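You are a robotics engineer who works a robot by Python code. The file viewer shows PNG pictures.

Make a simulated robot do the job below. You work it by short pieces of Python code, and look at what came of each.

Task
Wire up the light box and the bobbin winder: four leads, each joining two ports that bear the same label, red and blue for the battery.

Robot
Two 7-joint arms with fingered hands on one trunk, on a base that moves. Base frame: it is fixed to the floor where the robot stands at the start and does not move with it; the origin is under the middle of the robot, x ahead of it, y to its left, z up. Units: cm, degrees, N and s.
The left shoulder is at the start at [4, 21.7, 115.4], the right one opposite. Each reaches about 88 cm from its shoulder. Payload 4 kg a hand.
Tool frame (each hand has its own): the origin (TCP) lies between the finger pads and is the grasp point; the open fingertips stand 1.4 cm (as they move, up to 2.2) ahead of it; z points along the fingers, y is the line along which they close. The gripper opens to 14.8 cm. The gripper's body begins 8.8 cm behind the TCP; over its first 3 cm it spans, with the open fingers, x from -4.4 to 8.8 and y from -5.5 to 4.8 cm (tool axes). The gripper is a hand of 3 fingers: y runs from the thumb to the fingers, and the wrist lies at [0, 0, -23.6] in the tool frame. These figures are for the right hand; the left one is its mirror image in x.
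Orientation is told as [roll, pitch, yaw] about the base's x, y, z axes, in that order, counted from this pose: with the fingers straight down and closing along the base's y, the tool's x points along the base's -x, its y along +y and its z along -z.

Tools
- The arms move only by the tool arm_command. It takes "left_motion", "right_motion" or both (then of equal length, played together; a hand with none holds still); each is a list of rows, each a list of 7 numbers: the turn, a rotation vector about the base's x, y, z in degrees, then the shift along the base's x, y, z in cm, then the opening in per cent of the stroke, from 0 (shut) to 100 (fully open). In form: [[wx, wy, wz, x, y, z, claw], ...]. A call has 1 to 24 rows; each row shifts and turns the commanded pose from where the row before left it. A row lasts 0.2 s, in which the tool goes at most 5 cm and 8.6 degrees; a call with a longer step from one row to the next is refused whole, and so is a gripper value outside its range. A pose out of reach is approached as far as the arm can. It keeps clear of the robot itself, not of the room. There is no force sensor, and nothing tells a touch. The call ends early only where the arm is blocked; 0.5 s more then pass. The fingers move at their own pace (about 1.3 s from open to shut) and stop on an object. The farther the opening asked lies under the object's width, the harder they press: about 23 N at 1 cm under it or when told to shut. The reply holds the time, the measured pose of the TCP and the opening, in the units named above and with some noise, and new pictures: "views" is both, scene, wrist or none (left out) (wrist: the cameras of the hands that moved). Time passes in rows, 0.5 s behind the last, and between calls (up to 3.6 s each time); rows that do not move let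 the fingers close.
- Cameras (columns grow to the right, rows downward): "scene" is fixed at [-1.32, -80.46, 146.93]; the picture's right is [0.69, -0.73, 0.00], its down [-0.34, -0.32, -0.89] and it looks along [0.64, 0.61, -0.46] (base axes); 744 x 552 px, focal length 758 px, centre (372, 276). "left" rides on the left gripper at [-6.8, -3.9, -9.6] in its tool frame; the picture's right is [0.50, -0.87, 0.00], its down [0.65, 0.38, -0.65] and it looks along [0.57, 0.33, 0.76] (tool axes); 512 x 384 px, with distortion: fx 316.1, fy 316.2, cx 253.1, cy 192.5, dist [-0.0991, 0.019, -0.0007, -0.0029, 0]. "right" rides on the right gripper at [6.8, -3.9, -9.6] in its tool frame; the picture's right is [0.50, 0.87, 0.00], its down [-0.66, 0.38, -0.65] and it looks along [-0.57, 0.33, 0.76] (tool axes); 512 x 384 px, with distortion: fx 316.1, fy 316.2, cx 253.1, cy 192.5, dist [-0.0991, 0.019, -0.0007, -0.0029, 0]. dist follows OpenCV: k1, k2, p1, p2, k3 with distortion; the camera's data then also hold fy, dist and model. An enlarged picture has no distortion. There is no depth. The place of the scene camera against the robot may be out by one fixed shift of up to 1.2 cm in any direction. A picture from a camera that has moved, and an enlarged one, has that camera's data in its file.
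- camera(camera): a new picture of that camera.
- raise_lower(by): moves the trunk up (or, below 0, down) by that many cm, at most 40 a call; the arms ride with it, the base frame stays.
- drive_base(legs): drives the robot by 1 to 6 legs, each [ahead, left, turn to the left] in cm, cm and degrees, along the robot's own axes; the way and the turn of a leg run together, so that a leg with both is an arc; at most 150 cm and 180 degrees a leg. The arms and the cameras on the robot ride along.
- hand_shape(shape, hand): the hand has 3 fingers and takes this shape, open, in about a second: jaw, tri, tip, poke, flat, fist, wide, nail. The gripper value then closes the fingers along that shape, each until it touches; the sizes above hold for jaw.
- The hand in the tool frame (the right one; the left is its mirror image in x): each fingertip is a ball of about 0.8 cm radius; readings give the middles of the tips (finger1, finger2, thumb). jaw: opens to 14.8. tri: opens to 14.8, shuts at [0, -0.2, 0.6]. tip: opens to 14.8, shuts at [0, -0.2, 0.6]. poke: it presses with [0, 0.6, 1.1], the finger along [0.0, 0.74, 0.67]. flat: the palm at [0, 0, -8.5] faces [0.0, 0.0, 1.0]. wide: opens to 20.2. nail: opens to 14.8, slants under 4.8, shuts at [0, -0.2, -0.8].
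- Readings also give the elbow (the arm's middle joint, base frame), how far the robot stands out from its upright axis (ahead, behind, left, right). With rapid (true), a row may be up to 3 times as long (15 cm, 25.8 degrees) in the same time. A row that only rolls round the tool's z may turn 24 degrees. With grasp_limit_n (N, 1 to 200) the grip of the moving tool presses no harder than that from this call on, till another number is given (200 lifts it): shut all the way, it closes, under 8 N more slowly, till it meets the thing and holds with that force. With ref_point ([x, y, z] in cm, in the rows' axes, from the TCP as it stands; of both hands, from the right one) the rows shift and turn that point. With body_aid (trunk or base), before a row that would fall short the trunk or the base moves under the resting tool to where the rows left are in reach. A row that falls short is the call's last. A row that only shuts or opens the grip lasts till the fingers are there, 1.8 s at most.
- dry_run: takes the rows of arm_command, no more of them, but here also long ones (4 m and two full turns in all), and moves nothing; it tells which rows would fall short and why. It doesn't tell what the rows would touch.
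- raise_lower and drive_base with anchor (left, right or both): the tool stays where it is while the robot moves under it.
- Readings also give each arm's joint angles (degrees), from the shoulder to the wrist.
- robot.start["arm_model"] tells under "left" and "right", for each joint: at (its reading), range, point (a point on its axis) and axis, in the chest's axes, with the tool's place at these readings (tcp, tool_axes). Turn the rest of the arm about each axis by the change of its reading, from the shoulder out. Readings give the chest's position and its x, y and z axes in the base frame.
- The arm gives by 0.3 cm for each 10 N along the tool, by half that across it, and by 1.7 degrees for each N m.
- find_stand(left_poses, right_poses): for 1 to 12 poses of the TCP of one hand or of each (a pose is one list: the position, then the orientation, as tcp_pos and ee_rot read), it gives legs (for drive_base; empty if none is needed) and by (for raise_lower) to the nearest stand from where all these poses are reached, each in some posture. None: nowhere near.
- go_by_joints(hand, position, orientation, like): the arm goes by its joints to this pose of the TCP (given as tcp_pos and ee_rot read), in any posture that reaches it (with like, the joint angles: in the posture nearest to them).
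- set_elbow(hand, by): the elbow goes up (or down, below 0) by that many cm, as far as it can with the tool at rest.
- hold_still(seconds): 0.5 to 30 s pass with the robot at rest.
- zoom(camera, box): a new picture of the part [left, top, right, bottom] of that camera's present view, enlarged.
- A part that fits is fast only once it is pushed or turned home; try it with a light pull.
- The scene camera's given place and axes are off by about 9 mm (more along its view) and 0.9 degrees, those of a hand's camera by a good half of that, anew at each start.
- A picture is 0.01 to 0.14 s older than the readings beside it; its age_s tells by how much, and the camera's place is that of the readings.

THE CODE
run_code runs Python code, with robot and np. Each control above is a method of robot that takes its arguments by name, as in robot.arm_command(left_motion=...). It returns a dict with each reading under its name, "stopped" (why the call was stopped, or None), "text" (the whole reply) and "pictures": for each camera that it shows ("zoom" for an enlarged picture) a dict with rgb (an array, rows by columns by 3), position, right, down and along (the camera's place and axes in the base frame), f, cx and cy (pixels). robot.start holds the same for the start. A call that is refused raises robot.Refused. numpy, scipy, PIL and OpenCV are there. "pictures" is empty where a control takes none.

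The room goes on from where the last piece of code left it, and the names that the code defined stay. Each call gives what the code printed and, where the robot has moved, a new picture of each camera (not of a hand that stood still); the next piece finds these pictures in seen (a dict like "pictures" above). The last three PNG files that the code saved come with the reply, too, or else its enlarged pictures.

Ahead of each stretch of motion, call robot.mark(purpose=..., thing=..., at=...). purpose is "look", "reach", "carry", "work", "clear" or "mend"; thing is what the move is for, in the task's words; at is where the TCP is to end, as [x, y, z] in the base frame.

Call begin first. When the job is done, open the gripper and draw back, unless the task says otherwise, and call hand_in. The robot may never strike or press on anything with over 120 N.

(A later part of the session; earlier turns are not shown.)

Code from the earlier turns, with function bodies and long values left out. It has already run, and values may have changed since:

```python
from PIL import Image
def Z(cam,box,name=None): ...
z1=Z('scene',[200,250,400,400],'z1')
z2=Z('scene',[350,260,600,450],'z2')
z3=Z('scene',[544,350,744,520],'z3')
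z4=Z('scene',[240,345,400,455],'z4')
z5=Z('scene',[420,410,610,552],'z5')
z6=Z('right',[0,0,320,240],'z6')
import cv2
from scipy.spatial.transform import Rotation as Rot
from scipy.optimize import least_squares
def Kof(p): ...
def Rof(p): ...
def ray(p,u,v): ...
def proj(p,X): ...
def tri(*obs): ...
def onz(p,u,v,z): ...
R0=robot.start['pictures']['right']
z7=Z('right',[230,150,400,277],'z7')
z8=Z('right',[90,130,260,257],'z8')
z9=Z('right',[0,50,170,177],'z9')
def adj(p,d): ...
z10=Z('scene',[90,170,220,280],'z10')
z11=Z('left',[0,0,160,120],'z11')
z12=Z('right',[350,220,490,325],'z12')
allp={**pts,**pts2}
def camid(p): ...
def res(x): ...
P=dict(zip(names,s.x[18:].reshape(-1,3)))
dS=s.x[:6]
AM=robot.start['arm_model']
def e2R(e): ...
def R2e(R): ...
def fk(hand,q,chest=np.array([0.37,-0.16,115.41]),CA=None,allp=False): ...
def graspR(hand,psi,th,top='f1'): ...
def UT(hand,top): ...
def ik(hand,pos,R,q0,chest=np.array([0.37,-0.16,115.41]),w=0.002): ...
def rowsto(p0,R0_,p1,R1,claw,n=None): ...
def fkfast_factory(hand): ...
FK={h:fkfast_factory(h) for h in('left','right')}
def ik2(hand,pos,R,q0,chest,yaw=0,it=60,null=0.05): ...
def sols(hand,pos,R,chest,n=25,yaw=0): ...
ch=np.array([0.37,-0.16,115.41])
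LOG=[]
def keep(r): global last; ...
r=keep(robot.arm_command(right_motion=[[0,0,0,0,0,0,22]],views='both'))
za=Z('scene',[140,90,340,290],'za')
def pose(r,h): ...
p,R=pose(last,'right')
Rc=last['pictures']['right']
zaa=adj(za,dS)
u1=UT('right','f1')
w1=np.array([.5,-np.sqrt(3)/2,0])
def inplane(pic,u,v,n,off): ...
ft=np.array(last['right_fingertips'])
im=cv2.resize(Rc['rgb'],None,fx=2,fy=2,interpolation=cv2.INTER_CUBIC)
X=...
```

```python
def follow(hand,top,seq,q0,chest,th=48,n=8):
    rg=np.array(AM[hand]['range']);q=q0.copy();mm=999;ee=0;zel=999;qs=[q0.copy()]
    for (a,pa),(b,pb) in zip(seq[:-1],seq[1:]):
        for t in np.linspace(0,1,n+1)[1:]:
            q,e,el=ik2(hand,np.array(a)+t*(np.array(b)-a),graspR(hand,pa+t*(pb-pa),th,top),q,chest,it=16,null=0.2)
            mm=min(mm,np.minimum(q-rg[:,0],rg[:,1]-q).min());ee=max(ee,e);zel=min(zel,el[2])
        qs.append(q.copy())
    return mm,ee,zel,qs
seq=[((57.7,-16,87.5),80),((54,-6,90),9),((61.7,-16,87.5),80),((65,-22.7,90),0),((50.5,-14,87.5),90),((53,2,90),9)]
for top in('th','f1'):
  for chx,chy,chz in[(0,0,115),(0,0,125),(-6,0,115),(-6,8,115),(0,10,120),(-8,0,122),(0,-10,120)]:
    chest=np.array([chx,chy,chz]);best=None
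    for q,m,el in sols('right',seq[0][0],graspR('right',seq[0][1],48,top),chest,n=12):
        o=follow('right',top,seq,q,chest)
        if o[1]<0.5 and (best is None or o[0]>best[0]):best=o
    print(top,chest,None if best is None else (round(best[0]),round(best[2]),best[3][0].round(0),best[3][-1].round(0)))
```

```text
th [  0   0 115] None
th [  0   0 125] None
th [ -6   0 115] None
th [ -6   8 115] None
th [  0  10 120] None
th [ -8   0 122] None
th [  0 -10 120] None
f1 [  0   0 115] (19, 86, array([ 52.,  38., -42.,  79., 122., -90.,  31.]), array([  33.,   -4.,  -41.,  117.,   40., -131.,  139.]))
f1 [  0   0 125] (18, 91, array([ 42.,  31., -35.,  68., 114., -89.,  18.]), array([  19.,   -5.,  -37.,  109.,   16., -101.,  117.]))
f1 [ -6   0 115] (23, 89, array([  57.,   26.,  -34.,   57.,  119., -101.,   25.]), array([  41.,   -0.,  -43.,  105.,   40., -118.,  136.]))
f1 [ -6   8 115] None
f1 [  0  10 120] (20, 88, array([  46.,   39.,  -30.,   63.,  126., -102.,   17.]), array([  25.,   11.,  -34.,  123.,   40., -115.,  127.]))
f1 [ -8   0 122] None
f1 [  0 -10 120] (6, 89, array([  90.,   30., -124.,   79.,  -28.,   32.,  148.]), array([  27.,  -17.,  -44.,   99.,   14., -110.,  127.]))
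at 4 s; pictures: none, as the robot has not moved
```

```python
def scan(hand,top,pos,psi,chest,th=48,n=40):
    rg=np.array(AM[hand]['range']).astype(float);R=graspR(hand,psi,th,top);out=[]
    rs=np.random.RandomState(1)
    for i in range(n):
        q0=rs.uniform(rg[:,0],rg[:,1]);q0[:4]=[rs.uniform(30,100),rs.uniform(10,60),rs.uniform(-110,-10),90]
        q,e,el=ik2(hand,pos,R,q0,chest,it=40,null=0)
        if e<0.2 and q[1]<90 and q[2]<0: out.append((q,el))
    out.sort(key=lambda o:(o[0][5]>0,o[1][2]));res_=[]
    for q,el in out:
        if not res_ or abs(el[2]-res_[-1][1][2])>5 or (q[5]>0)!=(res_[-1][0][5]>0): res_.append((q,el))
    return res_
for hand,chest in(('right',np.array([0,0,115.4])),('left',np.array([0,-10,115.4]))):
  for top in('th','f1'):
    for pos,psi in [((57.7,-16,87.5),80),((56,-11,90),45),((54,-6,90),9)]:
        print(hand,top,pos,psi)
        for q,el in scan(hand,top,pos,psi,chest): print('    ',q.round(0),el.round(0))
```

```text
right th (57.7, -16, 87.5) 80
     [  46.   30.  -25.   79.  117. -105.  157.] [ 29. -39.  95.]
     [ 65.  45. -70.  79. 132. -70. 139.] [ 29. -45. 105.]
     [  91.   43. -116.   79.  163.  -49.  112.] [ 32. -45. 115.]
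     [ 103.   35. -143.   79. -163.  -44.   86.] [ 34. -41. 120.]
     [  47.   32.  -29.   79. -125.  101.  -87.] [ 29. -40.  96.]
     [  56.   41.  -53.   79. -101.   81.  -81.] [ 29. -44. 101.]
     [ 71.  46. -80.  79. -78.  64. -81.] [ 30. -46. 107.]
     [  87.   45. -110.   79.  -50.   51.  -90.] [ 31. -45. 113.]
     [ 100.   38. -135.   79.  -18.   44. -109.] [ 33. -43. 119.]
right th (56, -11, 90) 45
     [  33.   23.  -20.  113.   80. -102. -155.] [ 25. -35.  89.]
     [  41.   35.  -37.  113.   78.  -84. -151.] [ 26. -41.  94.]
     [  70.   48.  -81.  113.   70.  -52. -140.] [ 29. -47. 107.]
     [  90.   47. -109.  113.   59.  -36. -127.] [ 30. -46. 115.]
     [ 105.   41. -131.  113.   37.  -23. -102.] [ 32. -44. 121.]
     [  37.   30.  -29.  113. -156.   92.  -28.] [ 25. -38.  91.]
     [  50.   42.  -53.  113. -144.   71.   -6.] [ 27. -44.  99.]
     [  85.   48. -102.  113. -138.   39.   29.] [ 30. -47. 113.]
     [ 103.   42. -129.  113. -152.   24.   62.] [ 32. -44. 120.]
right th (54, -6, 90) 9
     [  29.    2.  -30.  123.   44. -128. -112.] [ 24. -22.  85.]
     [  47.   22.  -57.  123.   57. -121.  -82.] [ 30. -33.  93.]
     [  72.   29.  -89.  123.   59. -106.  -62.] [ 35. -37. 106.]
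     [ 107.   17. -133.  123.   52.  -78.  -34.] [ 38. -30. 124.]
     [ 25.  -5. -22. 123. 128. 126. -34.] [ 21. -17.  84.]
     [ 50.  23. -61. 123. 156. 119.  20.] [ 31. -34.  95.]
right f1 (57.7, -16, 87.5) 80
     [ 49.  35. -36.  79. 120. -95.  33.] [ 29. -41.  97.]
     [ 60.  43. -61.  79. 128. -76.  23.] [ 29. -45. 103.]
     [ 76.  46. -89.  79. 142. -60.  10.] [ 30. -46. 109.]
     [  91.   43. -116.   79.  163.  -48.   -8.] [ 32. -45. 115.]
     [ 103.   35. -143.   79. -163.  -44.  -34.] [ 34. -41. 120.]
     [  42.   18.   -5.   79. -158.  127.  134.] [ 29. -33.  92.]
     [  56.   41.  -52.   79. -102.   82.  159.] [ 29. -44. 101.]
     [ 71.  46. -81.  79. -77.  64. 159.] [ 30. -46. 107.]
     [ 100.   39. -135.   79.  -18.   45.  132.] [ 33. -43. 119.]
right f1 (56, -11, 90) 45
     [ 40.  34. -35. 113.  78. -86.  89.] [ 26. -41.  93.]
     [ 61.  47. -69. 113.  72. -60.  97.] [ 28. -46. 103.]
     [ 77.  49. -91. 113.  67. -46. 104.] [ 29. -47. 110.]
     [  47.   41.  -48.  113. -146.   75. -130.] [ 26. -44.  97.]
     [  60.   46.  -67.  113. -140.   61. -116.] [ 28. -46. 103.]
     [  84.   48. -101.  113. -138.   40.  -93.] [ 30. -47. 112.]
     [ 108.   39. -136.  113. -163.   21.  -42.] [ 33. -43. 123.]
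right f1 (54, -6, 90) 9
     [  24.   -7.  -21.  123.   36. -126.  113.] [ 21. -16.  84.]
     [  40.   16.  -47.  123.   54. -125.  149.] [ 28. -30.  90.]
     [  51.   24.  -62.  123.   58. -119.  162.] [ 31. -34.  95.]
     [  62.   28.  -76.  123.   59. -112.  171.] [ 34. -36. 101.]
     [  88.   27. -108.  123.   57.  -95. -171.] [ 37. -36. 114.]
     [ 100.   22. -123.  123.   55.  -85. -162.] [ 38. -33. 120.]
     [ 115.    7. -145.  123.   46.  -69. -142.] [ 38. -25. 129.]
     [  23.  -11.  -17.  123.  126.  124. -160.] [ 20. -13.  84.]
     [  43.   19.  -52.  123.  150.  123. -112.] [ 29. -31.  91.]
left th (57.7, -16, 87.5) 80
left th (56, -11, 90) 45
     [  44.  -22.  -42.   78.   36. -162.  -37.] [28. -4. 93.]
     [  76.   -7.  -90.   78.  110. -163.   14.] [ 38.   4. 107.]
     [  89.   -9. -108.   78.  107. -134.    2.] [ 39.   3. 114.]
     [ 44. -21. -43.  78.  70. 163.  -3.] [28. -3. 93.]
     [ 81.  -8. -97.  78. 163. 150.  63.] [ 39.   4. 110.]
     [  92.  -10. -112.   78. -163.  128.   89.] [ 39.   2. 116.]
left th (54, -6, 90) 9
     [  21.  -22.  -22.  115.    5. -119. -125.] [18. -3. 85.]
     [  49.   10.  -60.  115.   64. -149.  -52.] [32. 15. 93.]
     [  92.   13. -112.  115.   76. -112.  -24.] [ 40.  17. 116.]
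     [ 27. -11. -32. 115. 105. 133. -21.] [22.  3. 85.]
     [ 44.   7. -55. 115. 117. 149.  -1.] [30. 14. 91.]
     [ 77.  16. -94. 115. 163. 129.  58.] [ 38.  19. 107.]
     [ 105.    6. -128.  115. -163.   95.  105.] [ 39.  13. 123.]
left f1 (57.7, -16, 87.5) 80
left f1 (56, -11, 90) 45
     [  44.  -21.  -43.   78.   37. -163. -156.] [28. -3. 93.]
     [  76.   -7.  -90.   78.  110. -163. -107.] [ 38.   4. 107.]
     [  99.  -14. -123.   78.  110. -113. -124.] [ 38.   0. 119.]
     [  44.  -21.  -43.   78.   70.  163. -123.] [28. -3. 93.]
     [ 81.  -8. -97.  78. 163. 150. -57.] [ 39.   4. 110.]
     [  92.  -10. -112.   78. -163.  128.  -31.] [ 39.   2. 116.]
     [ 105.  -19. -133.   78. -127.  100.  -10.] [ 37.  -2. 123.]
left f1 (54, -6, 90) 9
     [  24.  -16.  -27.  115.   14. -127.  126.] [20.  0. 85.]
     [  54.   13.  -67.  115.   68. -147. -165.] [34. 17. 95.]
     [  78.   16.  -96.  115.   76. -127. -149.] [ 39.  19. 108.]
     [ 100.    9. -122.  115.   75. -102. -140.] [ 40.  15. 120.]
     [ 110.    1. -135.  115.   73.  -86. -135.] [ 39.  10. 126.]
     [  22.  -20.  -24.  115.  104.  122. -146.] [19. -2. 85.]
     [  46.    9.  -58.  115.  119.  149. -117.] [31. 15. 92.]
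     [ 68.  16. -83. 115. 150. 137. -79.] [ 37.  19. 102.]
     [ 105.    6. -128.  115. -163.   95.  -15.] [ 39.  13. 123.]
     [ 114.   -3. -140.  115. -154.   80.    2.] [ 38.   8. 128.]
at 4 s; pictures: none, as the robot has not moved
```

```python
chest=np.array(last['chest position'])
ph=np.array([52,-27,106.]);Rh=graspR('right',75,48,'f1')
qh,e,el=ik2('right',ph,Rh,[55,40,-50,79,125,-85,28],chest,it=30,null=0.0);print(qh,e,el,R2e(Rh))
q0=np.array(last['right_joint angles'])
for t in np.linspace(0,1,11):
    p_,R_,ps,_=FK['right'](q0+t*(qh-q0));print(round(t,1),p_+chest,ps[3]+chest,R_[:,2])
```

```text
[ 69.42  60.33 -47.15  92.32 144.22 -96.94  45.63] 3.097183980245201e-14 [ 23.36 -52.4  110.5 ] [ 29.04  40.06 -64.21]
0.0 [ 37.38 -24.4  117.88] [ 14.73 -40.58 145.04] [ 0.01  0.   -1.  ]
0.1 [ 39.93 -22.47 122.66] [ 10.03 -45.33 142.9 ] [ 0.21  0.44 -0.87]
0.2 [ 43.55 -23.84 130.73] [  6.16 -49.5  139.36] [ 0.48  0.7  -0.53]
0.3 [ 46.8  -30.62 138.94] [  3.53 -52.95 134.75] [ 0.71  0.7  -0.09]
0.4 [ 49.25 -41.62 142.91] [  2.4 -55.6 129.5] [0.86 0.45 0.23]
0.5 [ 51.58 -52.62 140.  ] [  2.88 -57.37 124.1 ] [0.95 0.13 0.29]
0.6 [ 54.52 -58.67 131.15] [  4.95 -58.22 119.06] [ 0.99 -0.06  0.1 ]
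0.7 [ 57.5  -57.04 120.21] [  8.41 -58.12 114.86] [ 0.98 -0.02 -0.2 ]
0.8 [ 58.78 -48.64 111.33] [ 12.93 -57.09 111.88] [ 0.85  0.23 -0.47]
0.9 [ 56.89 -37.24 106.69] [ 18.07 -55.16 110.38] [ 0.58  0.53 -0.62]
1.0 [ 52. -27. 106.] [ 23.36 -52.4  110.5 ] [ 0.19  0.72 -0.67]
at 4 s; pictures: none, as the robot has not moved
```

```python
robot.mark(purpose='reach',thing='red lead plug',at=[52,-27,106])
r=keep(robot.go_by_joints(hand='right',position=ph.tolist(),orientation=R2e(Rh).tolist(),like=qh.tolist()))
def st(r=None,h='right'):
    r=r or last
    print('t',r['time_s'],'stopped',r['stopped'],r[h+'_tcp_pos'],r[h+'_ee_rot'],'w',r[h+'_grip_width'],r[h+'_fingertips'],'q',r[h+'_joint angles'],'el',r[h+'_elbow'],'chest',r['chest position'])
st()
r=robot.camera(camera='right');print(r.keys());V1=r['pictures']['right']
```

```text
t 9.3 stopped None [52.0, -27.04, 106.02] [28.8, 40.1, -64.2] w 3.22 [[2.04, 1.17, 0.6], [-2.1, 1.2, 0.57], [-0.01, -2.43, 0.57]] q [70.3, 61.3, -47.4, 93.7, 144.7, -96.7, 46.3] el [22.8, -52.35, 110.59] chest [0.49, -0.16, 115.15]
dict_keys(['stopped', 'text', 'taken', 'pictures'])
at 9 s; pictures: scene, right
```

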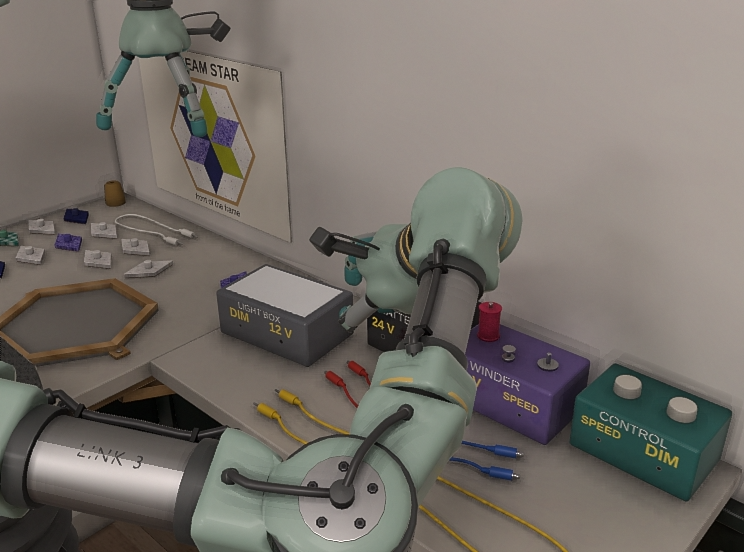

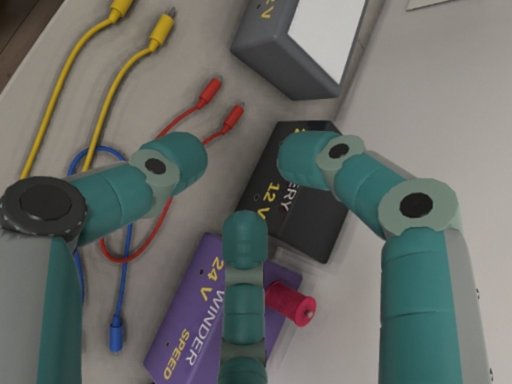

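```python
ST={}
def station(cam,name,n=8):
    ps=[robot.camera(camera=cam)['pictures'][cam] for i in range(n)]
    pos=np.array([p['position'] for p in ps]);Rs=Rot.from_matrix([Rof(p) for p in ps]);Rm=Rs.mean()
    q=dict(ps[-1]);q['position']=pos.mean(0);q['right'],q['down'],q['along']=Rm.as_matrix()
    q['rgb']=np.mean([p['rgb'] for p in ps],0).astype(np.uint8);q['st']=name;q['cam']=cam
    ST[name]=q
    print(name,'pos',q['position'],'sd',pos.std(0).round(3),'rot sd',np.degrees((Rs*Rm.inv()).as_rotvec()).std(0).round(3))
    return q
def zoomat(name,uv,w,save=None,n=3):
    s=ST[name];cam=s['cam'];H,W=s['rgb'].shape[:2];h=w*H/W
    l=int(np.clip(uv[0]-w/2,0,W-w));t=int(np.clip(uv[1]-h/2,0,H-h))
    ps=[robot.zoom(camera=cam,box=[l,t,int(l+w),int(t+h)])['pictures']['zoom'] for i in range(n)]
    q=dict(ps[-1]);q['rgb']=np.mean([p['rgb'] for p in ps],0).astype(np.uint8)
    for k in('position','right','down','along'):q[k]=s[k]
    q['st']=name;q['cam']=cam
    if save: Image.fromarray(q['rgb']).save(save+'.png')
    return q
def sheet(ps,name,cols=2,sc=1):
    ims=[p['rgb'] if isinstance(p,dict) else p for p in ps]
    if sc!=1: ims=[cv2.resize(i,None,fx=sc,fy=sc,interpolation=cv2.INTER_CUBIC) for i in ims]
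    H=max(i.shape[0] for i in ims);W=max(i.shape[1] for i in ims);rows=(len(ims)+cols-1)//cols
    o=np.zeros((H*rows,W*cols,3),np.uint8)
    for k,i in enumerate(ims): o[k//cols*H:k//cols*H+i.shape[0],k%cols*W:k%cols*W+i.shape[1]]=i
    Image.fromarray(o).save(name+'.png')
station('right','r1')
a1=zoomat('r1',(222,103),86,'a1');a2=zoomat('r1',(150,30),100,'a2');a3=zoomat('r1',(180,300),150,'a3')
```

```text
r1 pos [ 44.2  -29.82 115.32] sd [0. 0. 0.] rot sd [0. 0. 0.]
at 9 s; pictures: a1.png, a2.png, a3.png
```

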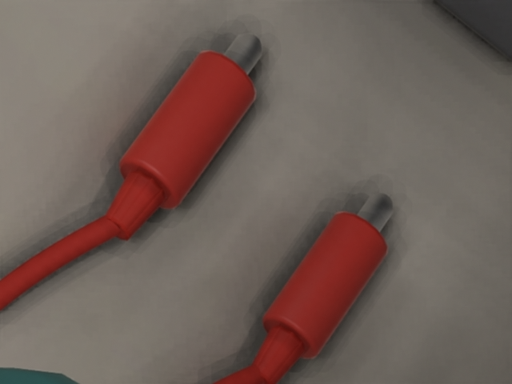

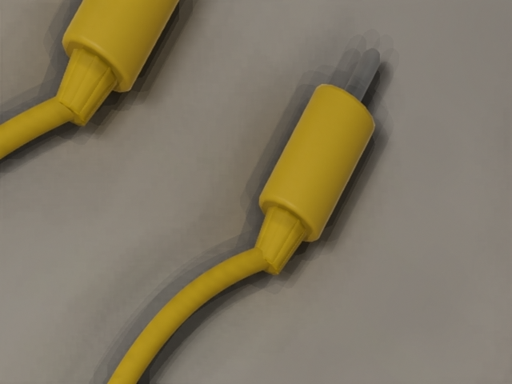

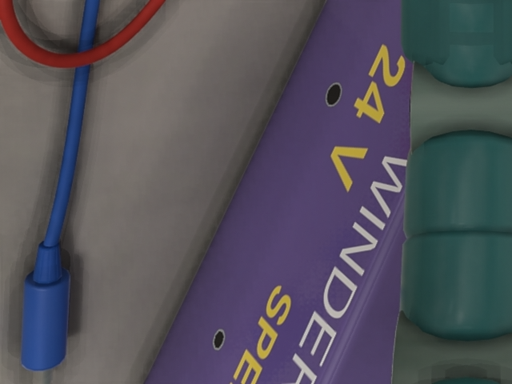

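```python
b1=zoomat('r1',(258,205),86);b2=zoomat('r1',(280,40),128);b3=zoomat('r1',(320,70),128);b4=zoomat('r1',(295,302),86)
sheet([b1,b2,b3,b4],'a')
```

```text
at 9 s; pictures: a.png
```

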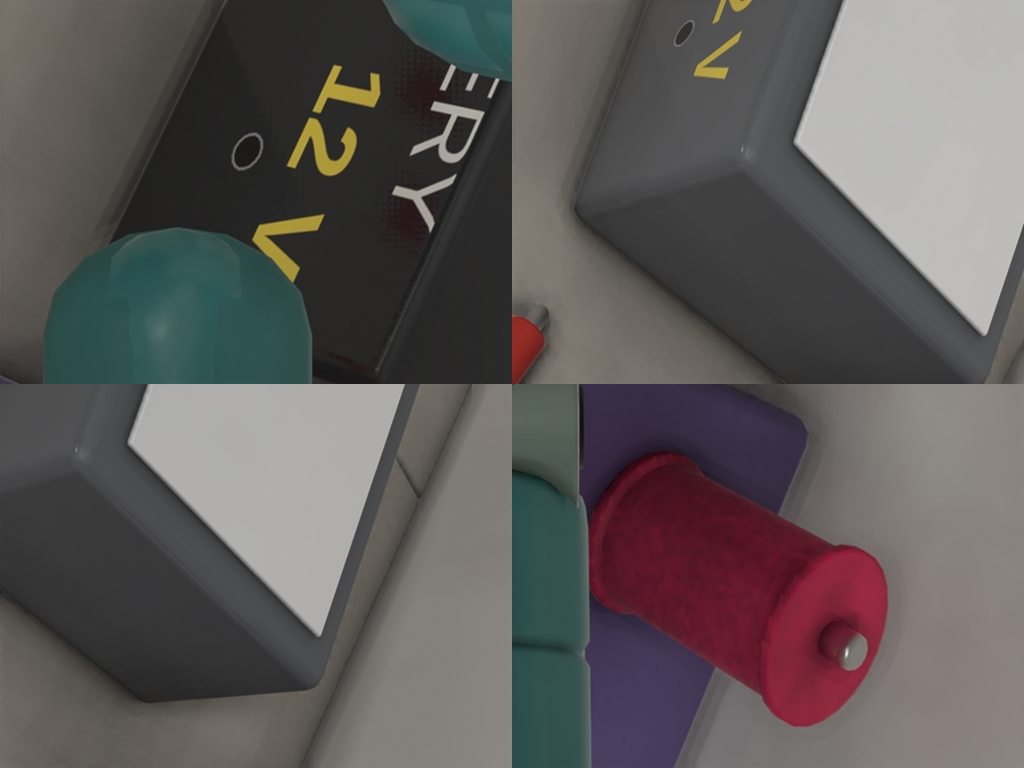

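```python
for z in(z1,z2,z3,z4,z5,z10): z['cam']='scene';z['st']='s0'
for z in(z6,z7,z8,z9,z12): z['cam']='right';z['st']='r0'
z11['cam']='left';z11['st']='l0'
OBS={k:list(v) for k,v in allp.items() if k not in('LBcornerbot',)}
def ob(k,p,u,v): OBS.setdefault(k,[]).append((p,u,v))
ob('B_12',b1,247.5,151.5);ob('LB_12',b2,171.5,33.5);ob('LBtopwhite_fr',b2,282,143);ob('LBtopwhite_br',b2,473,336)
ob('W_24',a3,333.5,95);ob('W_SP',a3,218.5,339.5)
ob('redB',a1,188.5,128);ob('redA',a1,326,284);ob('yelA',a2,317,162)
ob('spool',b4,340,267);ob('spool',z2,418,127)
CAL={'scene':np.zeros(6),'right':np.zeros(6),'left':np.zeros(6)};STN={}
def cor(p,cal=None,stn=None):
    d=(cal or CAL)[p['cam']];R=Rof(p);pos=np.array(p['position'])+R.T@d[:3];R=cv2.Rodrigues(np.radians(d[3:]))[0]@R
    n=(STN if stn is None else stn).get(p.get('st'))
    if n is not None:
        Rn=cv2.Rodrigues(np.radians(n[3:]))[0];piv=np.array(p['position'])+12*np.array(p['along'])
        pos=piv+Rn@(pos-piv)+n[:3];R=R@Rn.T
    q=dict(p);q['position']=pos;q['right'],q['down'],q['along']=R;return q
def pj(p,X):
    if 'dist' in p: return proj(p,X)
    c=(np.array(X)-p['position'])@np.array([p['right'],p['down'],p['along']]).T
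    return np.stack([p['cx']+p['f']*c[...,0]/c[...,2],p['cy']+p['f']*c[...,1]/c[...,2]],-1)
SIG={'redA':3,'redB':3,'yelA':3,'yelB':3,'blueA_rear':4,'blueB_rear':4,'spool':2,'tile_knob':2,'tile_tip':3,'tile_tip2':3}
LEVEL=[(['LBtopwhite_fr','LBtopwhite_fl','LBtopwhite_br','LBtopwhite_bl'],0.02),(['redA','redB','yelA','yelB','blueA_rear','blueB_rear','whA_tip','whB_tip'],0.1)]
def BA(verbose=True):
    global CAL,STN,P
    names=[k for k in OBS if len({o[0]['st'] for o in OBS[k]})>1]
    sts=sorted({o[0]['st'] for k in names for o in OBS[k] if o[0]['cam']!='scene'})
    pics={id(o[0]):o[0] for k in names for o in OBS[k]}
    def unpack(x):
        return dict(zip(('scene','right','left'),x[:18].reshape(3,6))),dict(zip(sts,x[18:18+6*len(sts)].reshape(-1,6))),dict(zip(names,x[18+6*len(sts):].reshape(-1,3)))
    def res(x,rep=False):
        cal,stn,D=unpack(x);r=[cal['scene']/[.6,.6,.9,.55,.55,.55],cal['right']/.35,cal['left']/.35]
        r+=[stn[s]/[.03,.03,.03,.08,.08,.08] for s in sts]
        C={i:cor(p,cal,stn) for i,p in pics.items()}
        for k in names:
            for p,u,v in OBS[k]:
                e=pj(C[id(p)],D[k])-[u,v];r.append(e/SIG.get(k,1.0))
                if rep and np.linalg.norm(e)/SIG.get(k,1.0)>2: print('  res',k,p['st'],e)
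        for g,s in LEVEL:
            z=np.array([D[k][2] for k in g if k in D]);r.append((z-z.mean())/s)
        return np.concatenate(r)
    x0=np.r_[CAL['scene'],CAL['right'],CAL['left'],np.array([STN.get(s,np.zeros(6)) for s in sts]).ravel(),np.array([tri(*[(cor(p),u,v) for p,u,v in OBS[k]])[0] for k in names]).ravel()]
    s=least_squares(res,x0,loss='soft_l1',f_scale=2)
    CAL,stn,D=unpack(s.x);STN.update(stn);P.update(D);res(s.x,True)
    sd=np.sqrt(np.diag(np.linalg.inv(s.jac.T@s.jac)));c,_,Ds=unpack(sd)
    print('cost',s.cost,'n',len(s.fun)-len(s.x))
    for k in CAL:print(k,CAL[k],'+-',c[k])
    if verbose:
        for k in names:
            if verbose is True or k in verbose: print(k,D[k],'+-',Ds[k])
BA()
```

```text
res tile_tip r0 [3.8  5.78]
cost 11.651742763079845 n 56
scene [-0.74 -0.42 -0.09 -0.37  0.51 -0.31] +- [0.32 0.34 0.44 0.18 0.19 0.23]
right [ 0.26 -0.73  0.17 -0.    0.11 -0.08] +- [0.15 0.15 0.31 0.18 0.18 0.23]
left [ 0.17  0.03  0.09  0.03 -0.15 -0.05] +- [0.32 0.27 0.32 0.31 0.33 0.3 ]
LB_DIM [54.82  2.   88.86] +- [0.26 0.25 0.35]
LB_12 [56.03 -5.97 88.91] +- [0.22 0.17 0.32]
B_24 [ 67.05 -15.77  88.88] +- [0.29 0.16 0.33]
B_12 [ 67.17 -22.75  88.85] +- [0.27 0.12 0.32]
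W_24 [ 64.87 -32.58  88.84] +- [0.26 0.1  0.31]
W_SP [ 65.14 -40.57  88.77] +- [0.26 0.11 0.3 ]
LBtopwhite_fr [57.85 -9.29 93.5 ] +- [0.23 0.16 0.3 ]
LBtopwhite_fl [55.48  5.7  93.5 ] +- [0.24 0.2  0.3 ]
LBtopwhite_br [66.8  -7.83 93.5 ] +- [0.26 0.17 0.3 ]
LBtopwhite_bl [64.47  7.16 93.5 ] +- [0.27 0.22 0.3 ]
redA [ 61.12 -16.16  86.47] +- [0.24 0.15 0.33]
redB [ 57.2  -15.67  86.47] +- [0.22 0.14 0.33]
yelA [ 50.04 -14.3   86.49] +- [0.2  0.15 0.33]
yelB [ 46.17 -14.54  86.48] +- [0.23 0.21 0.33]
blueA_rear [ 60.18 -40.66  86.47] +- [0.31 0.15 0.33]
blueB_rear [ 56.64 -42.48  86.47] +- [0.29 0.14 0.33]
whA_tip [68.24 37.64 86.48] +- [0.35 0.4  0.33]
whB_tip [72.07 38.24 86.46] +- [0.38 0.45 0.33]
tile_tip [62.64 32.46 86.61] +- [0.32 0.39 0.34]
tile_knob [58.15 33.15 87.94] +- [0.3  0.37 0.31]
tile_tip2 [53.63 33.92 86.85] +- [0.3  0.4  0.33]
spool [ 70.82 -31.41  98.73] +- [0.31 0.13 0.29]
at 9 s; pictures: none, as the robot has not moved
```

```python
def cmask(rgb,col):
    f=cv2.GaussianBlur(rgb,(0,0),0.8).astype(float)+4;r,g,b=f[...,0],f[...,1],f[...,2];s=r+g+b
    if col=='red': return (r-(g+b)/2)/s*3/0.55
    if col=='yellow': return ((r+g)/2-b)/s*3/0.6
    if col=='blue': return (b-r)/s*3/0.55
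    if col=='teal': return ((g+b)/2-r)/s*3/0.3
from skimage import measure
```

```text
Traceback (most recent call last):
  File "code19", line 8, in <module>
    from skimage import measure
ModuleNotFoundError: No module named 'skimage'
at 9 s; pictures: none, as the robot has not moved
```

```python
def cmask(rgb,col):
    f=cv2.GaussianBlur(rgb,(0,0),0.8).astype(float)+4;r,g,b=f[...,0],f[...,1],f[...,2];s=r+g+b
    if col=='red': return (r-(g+b)/2)/s*3/0.7
    if col=='yellow': return ((r+g)/2-b)/s*3/0.6
    if col=='blue': return (b-r)/s*3/0.55
    if col=='teal': return ((g+b)/2-r)/s*3/0.3
def edgepts(p,col):
    m=cv2.resize(cmask(p['rgb'],col).astype(np.float32),None,fx=2,fy=2,interpolation=cv2.INTER_LINEAR)
    cs,_=cv2.findContours((m>1).astype(np.uint8),cv2.RETR_LIST,cv2.CHAIN_APPROX_NONE)
    cs=[c[:,0] for c in cs if len(c)>60]
    if not cs: return np.zeros((0,2))
    e=(np.concatenate(cs)[::3]+.5)/2-.5
    t=cv2.dilate((cmask(p['rgb'],'teal')>1).astype(np.uint8)*(cmask(p['rgb'],'blue')<2.0)*(p['rgb'][...,1].astype(int)>=p['rgb'][...,2].astype(int)-6),np.ones((9,9),np.uint8))
    H,W=t.shape;i=np.int32(np.round(e)).clip(0,[W-1,H-1]);ok=(t[i[:,1],i[:,0]]==0)&(i[:,0]>2)&(i[:,1]>2)&(i[:,0]<W-3)&(i[:,1]<H-3)
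    return e[ok]
def axv(psi,el=0): return np.array([np.cos(np.radians(psi))*np.cos(np.radians(el)),np.sin(np.radians(psi))*np.cos(np.radians(el)),np.sin(np.radians(el))])
def rings(c,a,prof,n=48):
    e1=np.cross([0,0,1.],a);e1/=np.linalg.norm(e1);e2=np.cross(a,e1);t=np.linspace(0,2*np.pi,n,endpoint=False)
    C=np.outer(np.cos(t),e1)+np.outer(np.sin(t),e2)
    return np.concatenate([c+s*a+r*C for s,r in prof])
def bodyprof(L,rb,f=0.06): return [(-L/2,rb-f),(-L/2+f,rb),(L/2-f,rb),(L/2,rb-f)]
def hull(p,X):
    uv=pj(p,X);return uv[cv2.convexHull(uv.astype(np.float32),returnPoints=False)[:,0]]
def sdist(H,e):
    d=np.roll(H,-1,0)-H;l=np.linalg.norm(d,axis=1);k=l>1e-6;n=np.c_[d[k,1],-d[k,0]]/l[k,None]
    if ((H.mean(0)-H[k])*n).sum(1).mean()>0:n=-n
    return (e@n.T-(H[k]*n).sum(1)).max(1)
def fitplug(ps,col,c,psi,el=0,L=2.7,rb=0.65,pri=(1,1,1,20,0.3,0.3,0.1),tols=(25,12,6,4)):
    x=np.r_[c,psi,el,L,rb].astype(float);x0=x.copy();C=[cor(p) for p in ps];E=[edgepts(p,col) for p in ps]
    for tol in tols:
        sel=[]
        for p,e in zip(C,E):
            a=axv(x[3],x[4]);d=sdist(hull(p,rings(x[:3],a,bodyprof(x[5],x[6]))),e)
            d2=sdist(hull(p,rings(x[:3],a,[(-x[5]/2,.45),(-x[5]/2-1.1,.36)])),e)
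            sel.append(e[(np.abs(d)<tol)&(d2>tol*0.7)])
        def f(x):
            X=rings(x[:3],axv(x[3],x[4]),bodyprof(x[5],x[6]))
            return np.concatenate([sdist(hull(p,X),e)/1.5 for p,e in zip(C,sel) if len(e)]+[(x-x0)/np.array(pri)*3])
        s=least_squares(f,x,loss='soft_l1',diff_step=None,x_scale=[.1,.1,.1,2,2,.1,.05]);x=s.x
    print('plug',x[:3],'psi %.1f el %.1f L %.2f r %.3f'%tuple(x[3:]),'n',[len(e) for e in sel],'rms %.2f'%(1.5*np.sqrt(np.mean(s.fun[:-7]**2))))
    return x
def drawplug(p,x,pl=1.0,pr=0.3,extra=()):
    im=p['rgb'].copy();q=cor(p);a=axv(x[3],x[4]);L=x[5]
    pin=[(L/2,pr)]+[(L/2+pl-pr+pr*np.sin(t),pr*np.cos(t)) for t in np.linspace(0,1.5,5)]
    for prof,cl in((bodyprof(L,x[6]),(0,255,0)),(pin,(0,255,255))):
        cv2.polylines(im,[np.int32(hull(q,rings(x[:3],a,prof))*16)],True,cl,1,cv2.LINE_AA,4)
    for X in extra: cv2.drawMarker(im,tuple(np.int32(np.round(pj(q,X)))),(255,0,255),cv2.MARKER_CROSS,12,1)
    return im
xB=fitplug([a1,z4,z8],'red',P['redB'],80);xA=fitplug([a1,z4,z8],'red',P['redA'],80)
sheet([drawplug(a1,xB),drawplug(z8,xB),drawplug(z4,xB)],'a')
```

```text
plug [ 57.18 -15.72  86.5 ] psi 83.3 el -0.0 L 2.62 r 0.594 n [204, 106, 64] rms 0.39
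plug [ 61.09 -16.19  86.47] psi 82.8 el 0.0 L 2.63 r 0.590 n [189, 107, 62] rms 0.41
at 9 s; pictures: a.png
```

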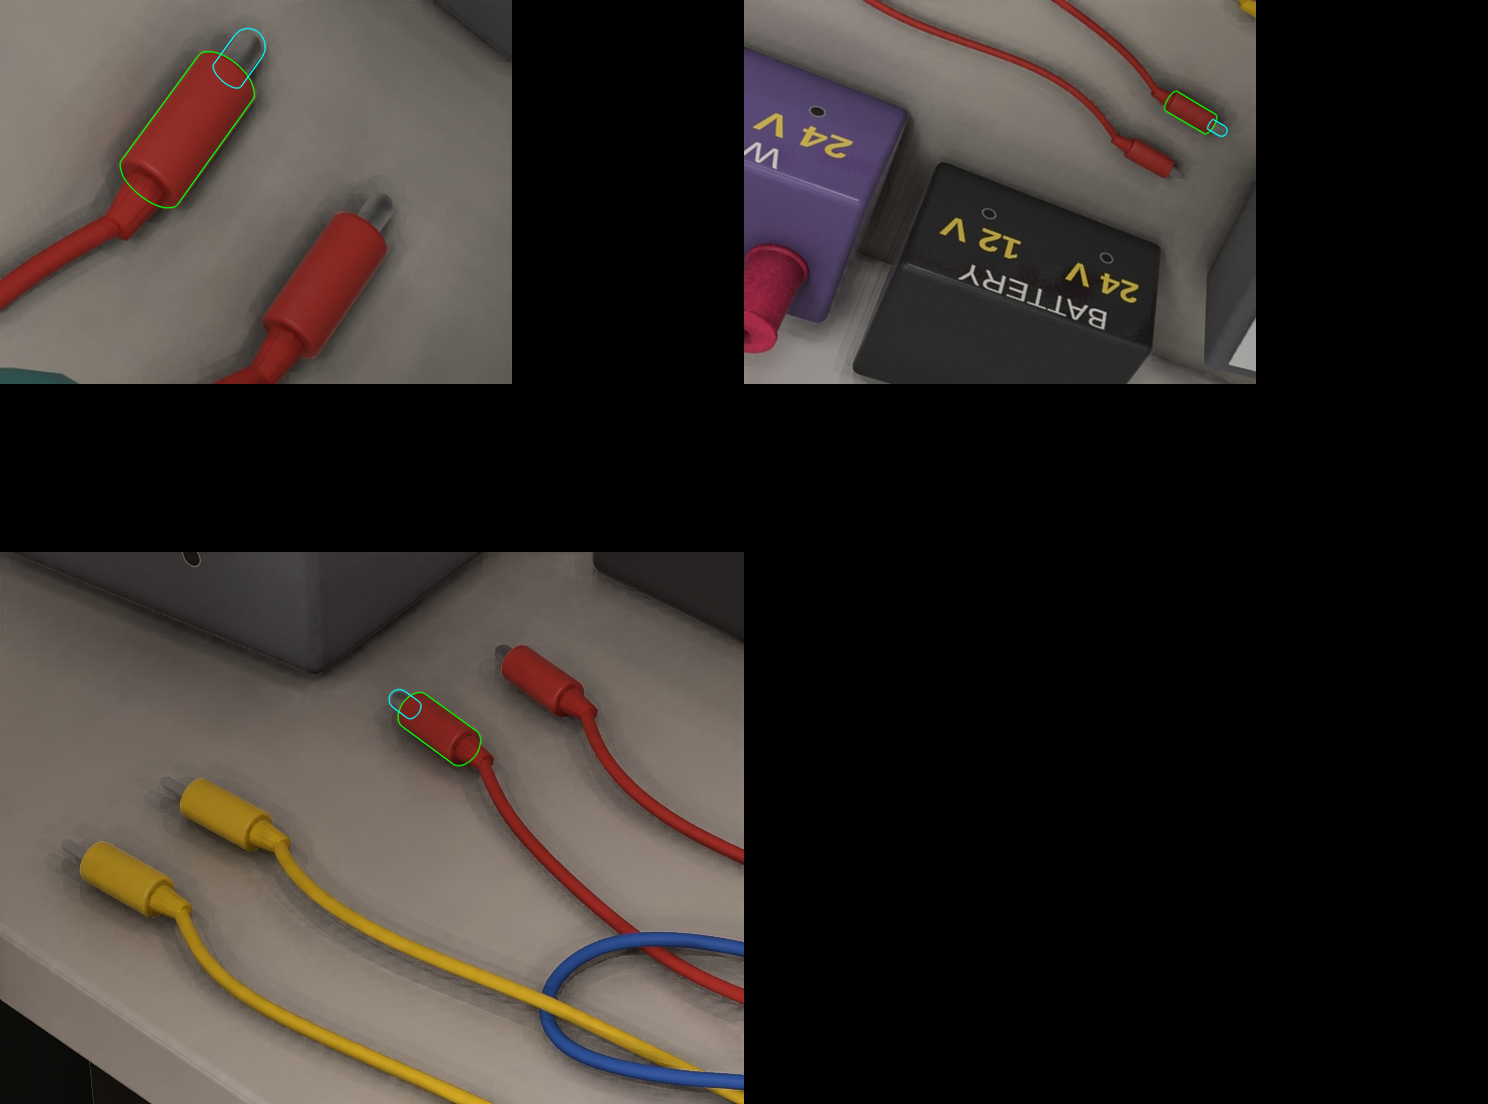

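```python
TH=48;TOP='f1'
CMD={'right':(ph.copy(),Rh.copy(),22.),'left':(*pose(last,'left'),100.)}
def gpose(hand,pinch,psi,th=TH,r=1.65,top=TOP):
    R=graspR(hand,psi,th,top);return np.array(pinch)+R@(UT(hand,top)*r/2-[0,0,.6]),R
def mkrows(hand,wps,v=3.0,w=7.0,start=None,ease=True):
    # wps: list of (pos,R,claw); smooth path through them
    p0,R0_,c0=start or CMD[hand];K=[(np.array(p0),R0_,c0)]+[(np.array(p),R,c) for p,R,c in wps]
    seg=[max(np.linalg.norm(b[0]-a[0])/v,np.degrees(Rot.from_matrix(b[1]@a[1].T).magnitude())/w,0.3) for a,b in zip(K[:-1],K[1:])]
    T=np.r_[0,np.cumsum(seg)];n=int(np.ceil(T[-1]*(1.18 if ease else 1)))
    if ease and n>=3:
        sp=np.minimum(1,np.minimum(np.arange(n)+1,n-np.arange(n))/2.2);s=np.r_[0,np.cumsum(sp)];s*=T[-1]/s[-1]
    else: s=np.linspace(0,T[-1],n+1)
    def at(t):
        i=min(np.searchsorted(T,t,'right')-1,len(seg)-1);f=(t-T[i])/seg[i];a,b=K[i],K[i+1]
        return a[0]+f*(b[0]-a[0]),Rot.from_rotvec(f*Rot.from_matrix(b[1]@a[1].T).as_rotvec()).as_matrix()@a[1],a[2]+f*(b[2]-a[2])
    Q=[at(t) for t in s]
    return [[*map(float,np.degrees(Rot.from_matrix(b[1]@a[1].T).as_rotvec())),*map(float,b[0]-a[0]),float(np.clip(b[2],0,100))] for a,b in zip(Q[:-1],Q[1:])]
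def play(hand,rows,**kw):
    p,R,c=CMD[hand]
    for i in range(0,len(rows),24):
        r=keep(robot.arm_command(**{hand+'_motion':rows[i:i+24]},**kw))
        for x in rows[i:i+24]: p=p+x[3:6];R=Rot.from_rotvec(np.radians(x[:3])).as_matrix()@R;c=x[6]
        CMD[hand]=(p,R,c)
        if r['stopped']: print('STOPPED',r['stopped']);CMD[hand]=(*pose(r,hand),c);break
    pm,Rm=pose(r,hand);st(r,hand);print('  meas-cmd',pm-p,np.degrees(Rot.from_matrix(Rm@R.T).as_rotvec()))
    return r
def move(hand,wps,v=3.0,w=7.0,ease=True,**kw): return play(hand,mkrows(hand,wps,v,w,ease=ease),**kw)
def dry(hand,wps):
    rows=[];p,R,c=CMD[hand]
    for p1,R1,c1 in wps: rows+=rowsto(p,R,p1,R1,c1);p,R=np.array(p1),R1
    print(robot.dry_run(**{hand+'_motion':rows})['text'])
pin=xB[:3]-0.8*axv(xB[3])+[0,0,.25]
pg,Rg=gpose('right',pin,xB[3]);pre=pg-2.5*axv(xB[3])+[0,0,4.5]
psiLB=8.8
pi_,Ri=gpose('right',P['LB_12']-5*axv(psiLB),psiLB)
pB,RB=gpose('right',P['B_12']-2*axv(0),0)
print(pg,pre,pi_)
dry('right',[(pre,Rg,20),(pg,Rg,20),(pg+[0,0,4],Rg,5),(pi_,Ri,5),(pi_+3*axv(psiLB),Ri,5),(pi_+[-3,-3,4],Ri,20),(pre+[4,0,0],Rg,20),(pg+[4,0,0],Rg,20),(pB+[-3,0,0],RB,5),(pB,RB,5)])
```

```text
[ 57.1  -16.41  87.77] [ 56.8  -18.89  92.27] [51.19 -6.71 89.92]
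every row is in reach
right fingertips at the last pose, as now bent (base frame): [[67.3, -22.7, 91.3], [64.9, -24.8, 88.6], [64.9, -20.6, 88.5]]
at 9 s; pictures: scene
```

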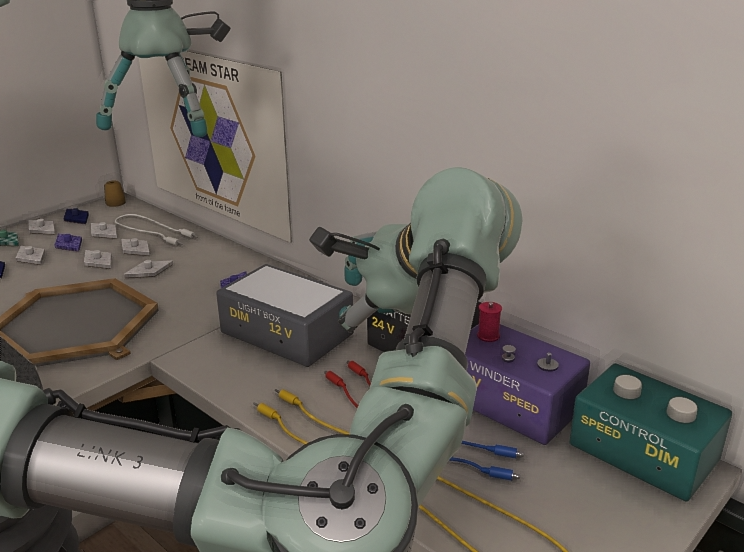

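```python
robot.mark(purpose='reach',thing='red lead plug',at=pg.round(1).tolist())
move('right',[(pre,Rg,18)])
s2=station('right','r2',n=2)
c1=zoomat('r2',pj(cor(s2),xB[:3]+[0.8,0,0]),170);c2=zoomat('r2',pj(cor(s2),P['B_12']),86);c3=zoomat('r2',pj(cor(s2),P['W_24']),86);c4=zoomat('r2',pj(cor(s2),P['B_24']),86)
sheet([drawplug(c1,xB),c2,c3,c4],'a')
```

```text
t 11.4 stopped None [56.8, -18.89, 92.21] [28.8, 39.9, -56.1] w 2.75 [[1.9, 1.16, 0.55], [-1.86, 1.07, 0.68], [0.05, -2.18, 0.65]] q [59.6, 45.2, -49.5, 82.3, 132.5, -90.8, 30.2] el [28.74, -45.87, 102.99] chest [0.52, -0.11, 115.15]
  meas-cmd [-0.   -0.   -0.06] [-0.24  0.07  0.01]
r2 pos [ 49.4  -22.69 101.57] sd [0. 0. 0.] rot sd [0. 0. 0.]
at 11 s; pictures: scene, right, a.png
```

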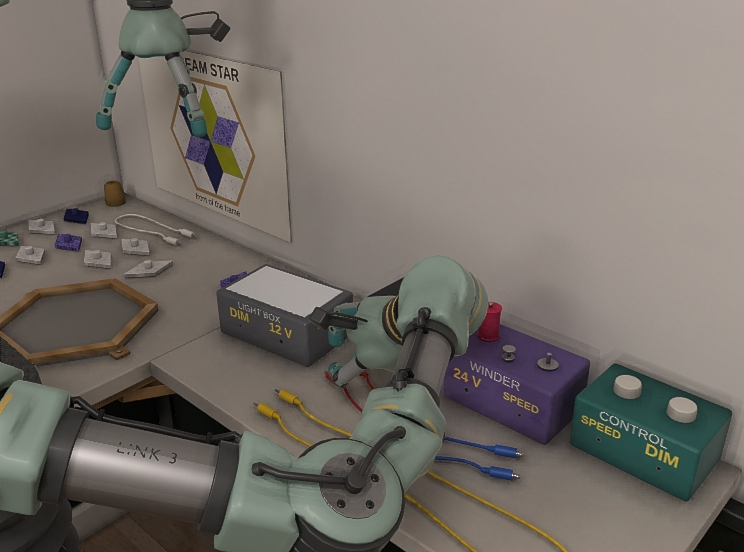

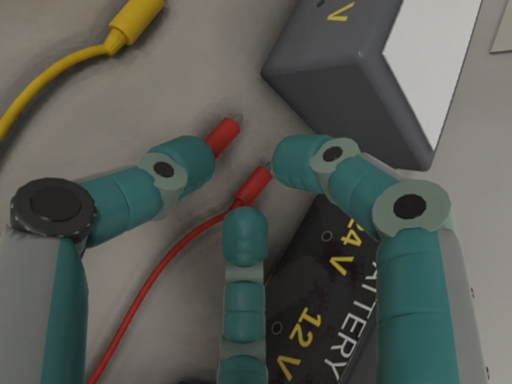

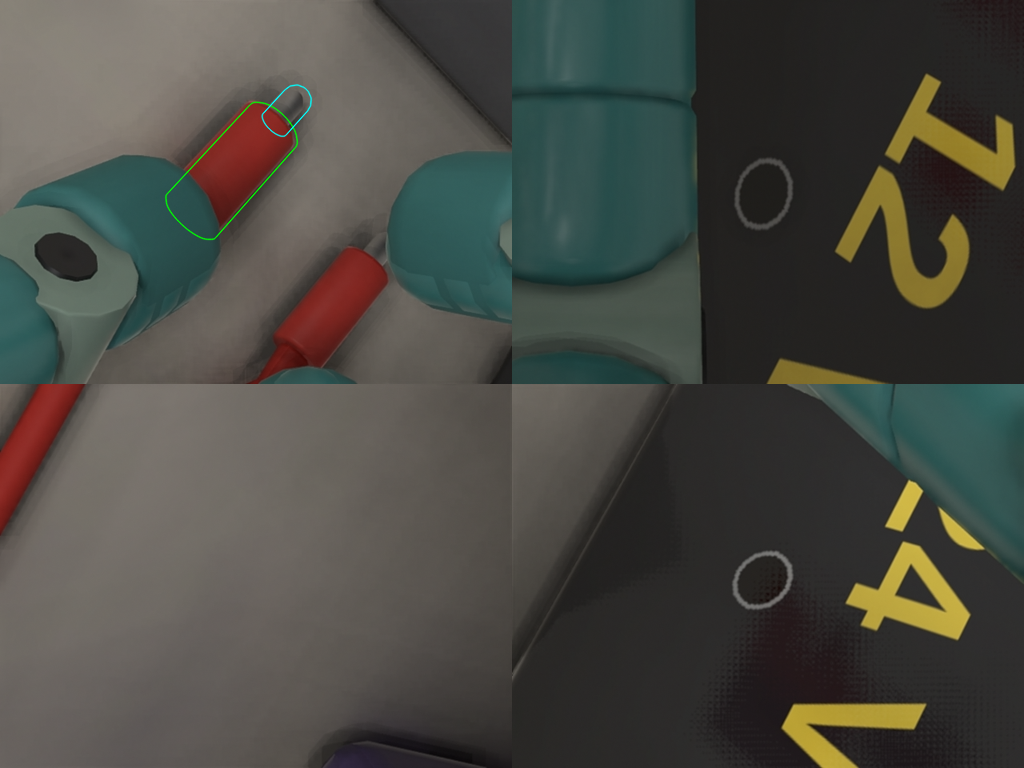

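```python
ob('B_12',c2,252,194);ob('B_24',c4,251,196)
c5=zoomat('r2',pj(cor(s2),P['LBtopwhite_fr'])+[0,-10],170);c6=zoomat('r2',pj(cor(s2),P['LBtopwhite_br']),86)
c7=zoomat('r2',(248,185),150)
p,R=pose(last,'right')
def drawtips(pic,r=None,hand='right',rad=0.8,im=None):
    r=r or last;p,R=pose(r,hand);q=cor(pic);im=pic['rgb'].copy() if im is None else im
    g=np.random.RandomState(0).normal(size=(600,3));g/=np.linalg.norm(g,axis=1)[:,None]
    for t in r[hand+'_fingertips']: cv2.polylines(im,[np.int32(hull(q,p+R@t+rad*g)*16)],True,(255,128,0),1,cv2.LINE_AA,4)
    return im
R0['cam']='right';R0['st']='r0'
sheet([c5,c6,drawtips(c7),drawtips(R0,robot.start)],'a')
```

```text
at 11 s; pictures: a.png
```

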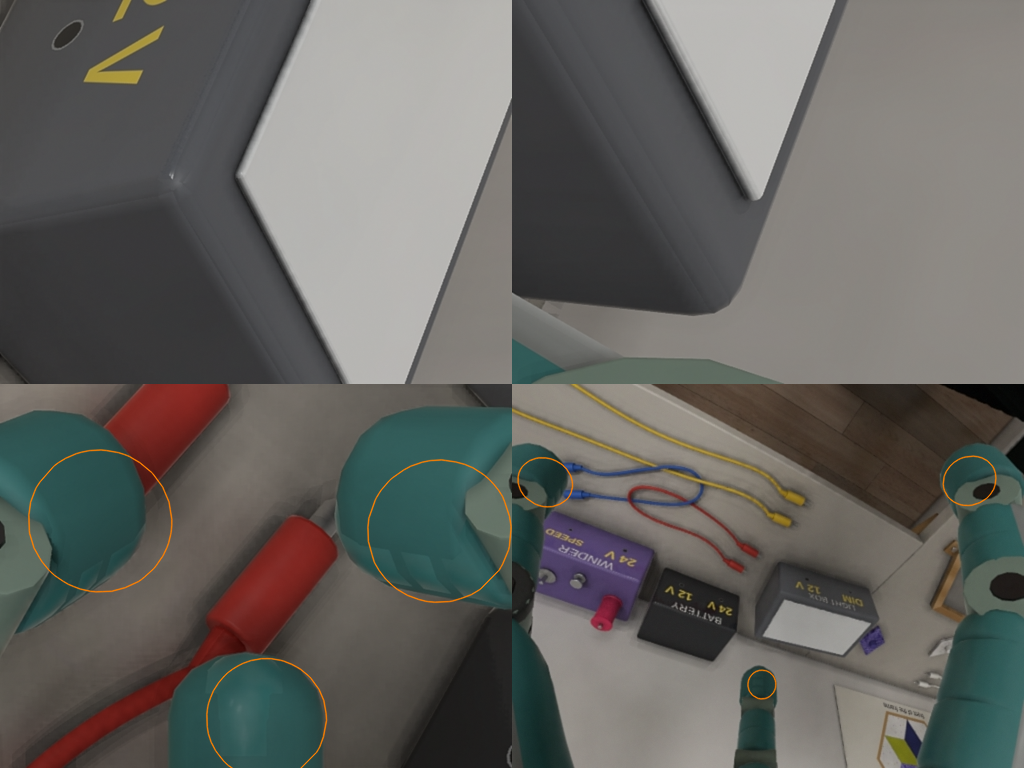

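```python
for r_,pic in((robot.start,R0),(LOG[0],LOG[0]['pictures']['right']),(LOG[1],ST['r1']),(LOG[2],ST['r2'])):
    p,R=pose(r_,'right');print(R.T@(pic['position']-p),(Rof(pic)@R).round(4).tolist())
print(seen['right']['position'],ST['r2']['position'])
ob('LB_12',c5,67.5,34.5);ob('LBtopwhite_fr',c5,241,177);ob('LBtopwhite_br',c6,245,201)
SIG.update({k:2 for k in OBS if 'white' in k})
BA(['LB_12','B_12','B_24','redA','redB']);print(STN)
```

```text
[ 6.74 -3.88 -9.6 ] [[0.4996, 0.8663, -0.0006], [-0.6559, 0.3778, -0.6535], [-0.5659, 0.3268, 0.757]]
[ 6.89 -3.93 -9.56] [[0.499, 0.8666, -0.0004], [-0.6558, 0.3773, -0.6539], [-0.5666, 0.3265, 0.7565]]
[ 6.67 -4.06 -9.7 ] [[0.5004, 0.8658, -0.0014], [-0.6545, 0.3773, -0.6552], [-0.5667, 0.3288, 0.7555]]
[ 6.75 -4.08 -9.73] [[0.5013, 0.8653, 0.0004], [-0.654, 0.3792, -0.6546], [-0.5665, 0.3279, 0.756]]
[ 49.4  -22.69 101.57] [ 49.4  -22.69 101.57]
  res tile_tip r0 [3.94 5.65]
cost 11.606346144706528 n 66
scene [-0.79 -0.46 -0.03 -0.34  0.49 -0.24] +- [0.32 0.33 0.36 0.17 0.19 0.22]
right [ 0.34 -0.72  0.21 -0.01  0.21 -0.02] +- [0.11 0.11 0.3  0.14 0.14 0.21]
left [ 0.24  0.    0.11  0.02 -0.2  -0.08] +- [0.32 0.27 0.32 0.3  0.33 0.3 ]
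LB_12 [56.03 -5.97 88.87] +- [0.19 0.13 0.26]
B_24 [ 67.09 -15.75  88.84] +- [0.24 0.12 0.28]
B_12 [ 67.18 -22.75  88.84] +- [0.2  0.1  0.27]
redA [ 61.13 -16.17  86.45] +- [0.21 0.13 0.29]
redB [ 57.22 -15.68  86.45] +- [0.2  0.13 0.29]
{'l0': array([-0.  , -0.  , -0.  , -0.01,  0.01,  0.  ]), 'r0': array([-0.  , -0.01,  0.  ,  0.  ,  0.  , -0.  ]), 'r1': array([-0.  , -0.  , -0.01, -0.01,  0.02,  0.  ]), 'r2': array([ 0.01,  0.01,  0.01,  0.  , -0.01, -0.  ])}
at 11 s; pictures: none, as the robot has not moved
```

```python
def mount(hand):
    sg=1 if hand=='right' else -1;a=np.arccos(0.7565)
    al=np.array([-sg*.8660254*np.sin(a),.5*np.sin(a),np.cos(a)]);ri=np.array([.5,sg*.8660254,0])
    return np.array([sg*6.8,-3.925,-9.6]),np.array([ri,np.cross(al,ri),al])
def tcp(pic):
    m,M=mount(pic['cam']);R=Rof(pic).T@M;return np.array(pic['position'])-R@m,R
def drawtips(pic,r=None,rad=0.8,im=None):
    r=r or last;hand=pic['cam'];p,R=tcp(pic);q=cor(pic);im=pic['rgb'].copy() if im is None else im
    g=np.random.RandomState(0).normal(size=(600,3));g/=np.linalg.norm(g,axis=1)[:,None]
    for t in r[hand+'_fingertips']: cv2.polylines(im,[np.int32(hull(q,p+R@t+rad*g)*16)],True,(255,128,0),1,cv2.LINE_AA,4)
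    return im
def err(pic):
    p,R=tcp(pic);c=CMD[pic['cam']];print('tcp',p,'-cmd',p-c[0],np.degrees(Rot.from_matrix(R@c[1].T).as_rotvec()))
err(s2)
xB=fitplug([a1,z4,z8,c1,c7],'red',xB[:3],xB[3]);xA=fitplug([a1,z4,z8,c1,c7],'red',xA[:3],xA[3])
sheet([drawtips(c7),drawtips(R0,robot.start)],'a',sc=1.5)
```

```text
tcp [ 56.68 -19.05  92.21] -cmd [-0.12 -0.16 -0.05] [-0.29 -0.01  0.05]
plug [ 57.19 -15.73  86.48] psi 83.4 el -0.0 L 2.61 r 0.593 n [204, 107, 64, 137, 95] rms 0.47
plug [ 61.12 -16.2   86.42] psi 82.8 el 0.0 L 2.63 r 0.592 n [190, 106, 63, 153, 176] rms 0.43
at 11 s; pictures: a.png
```

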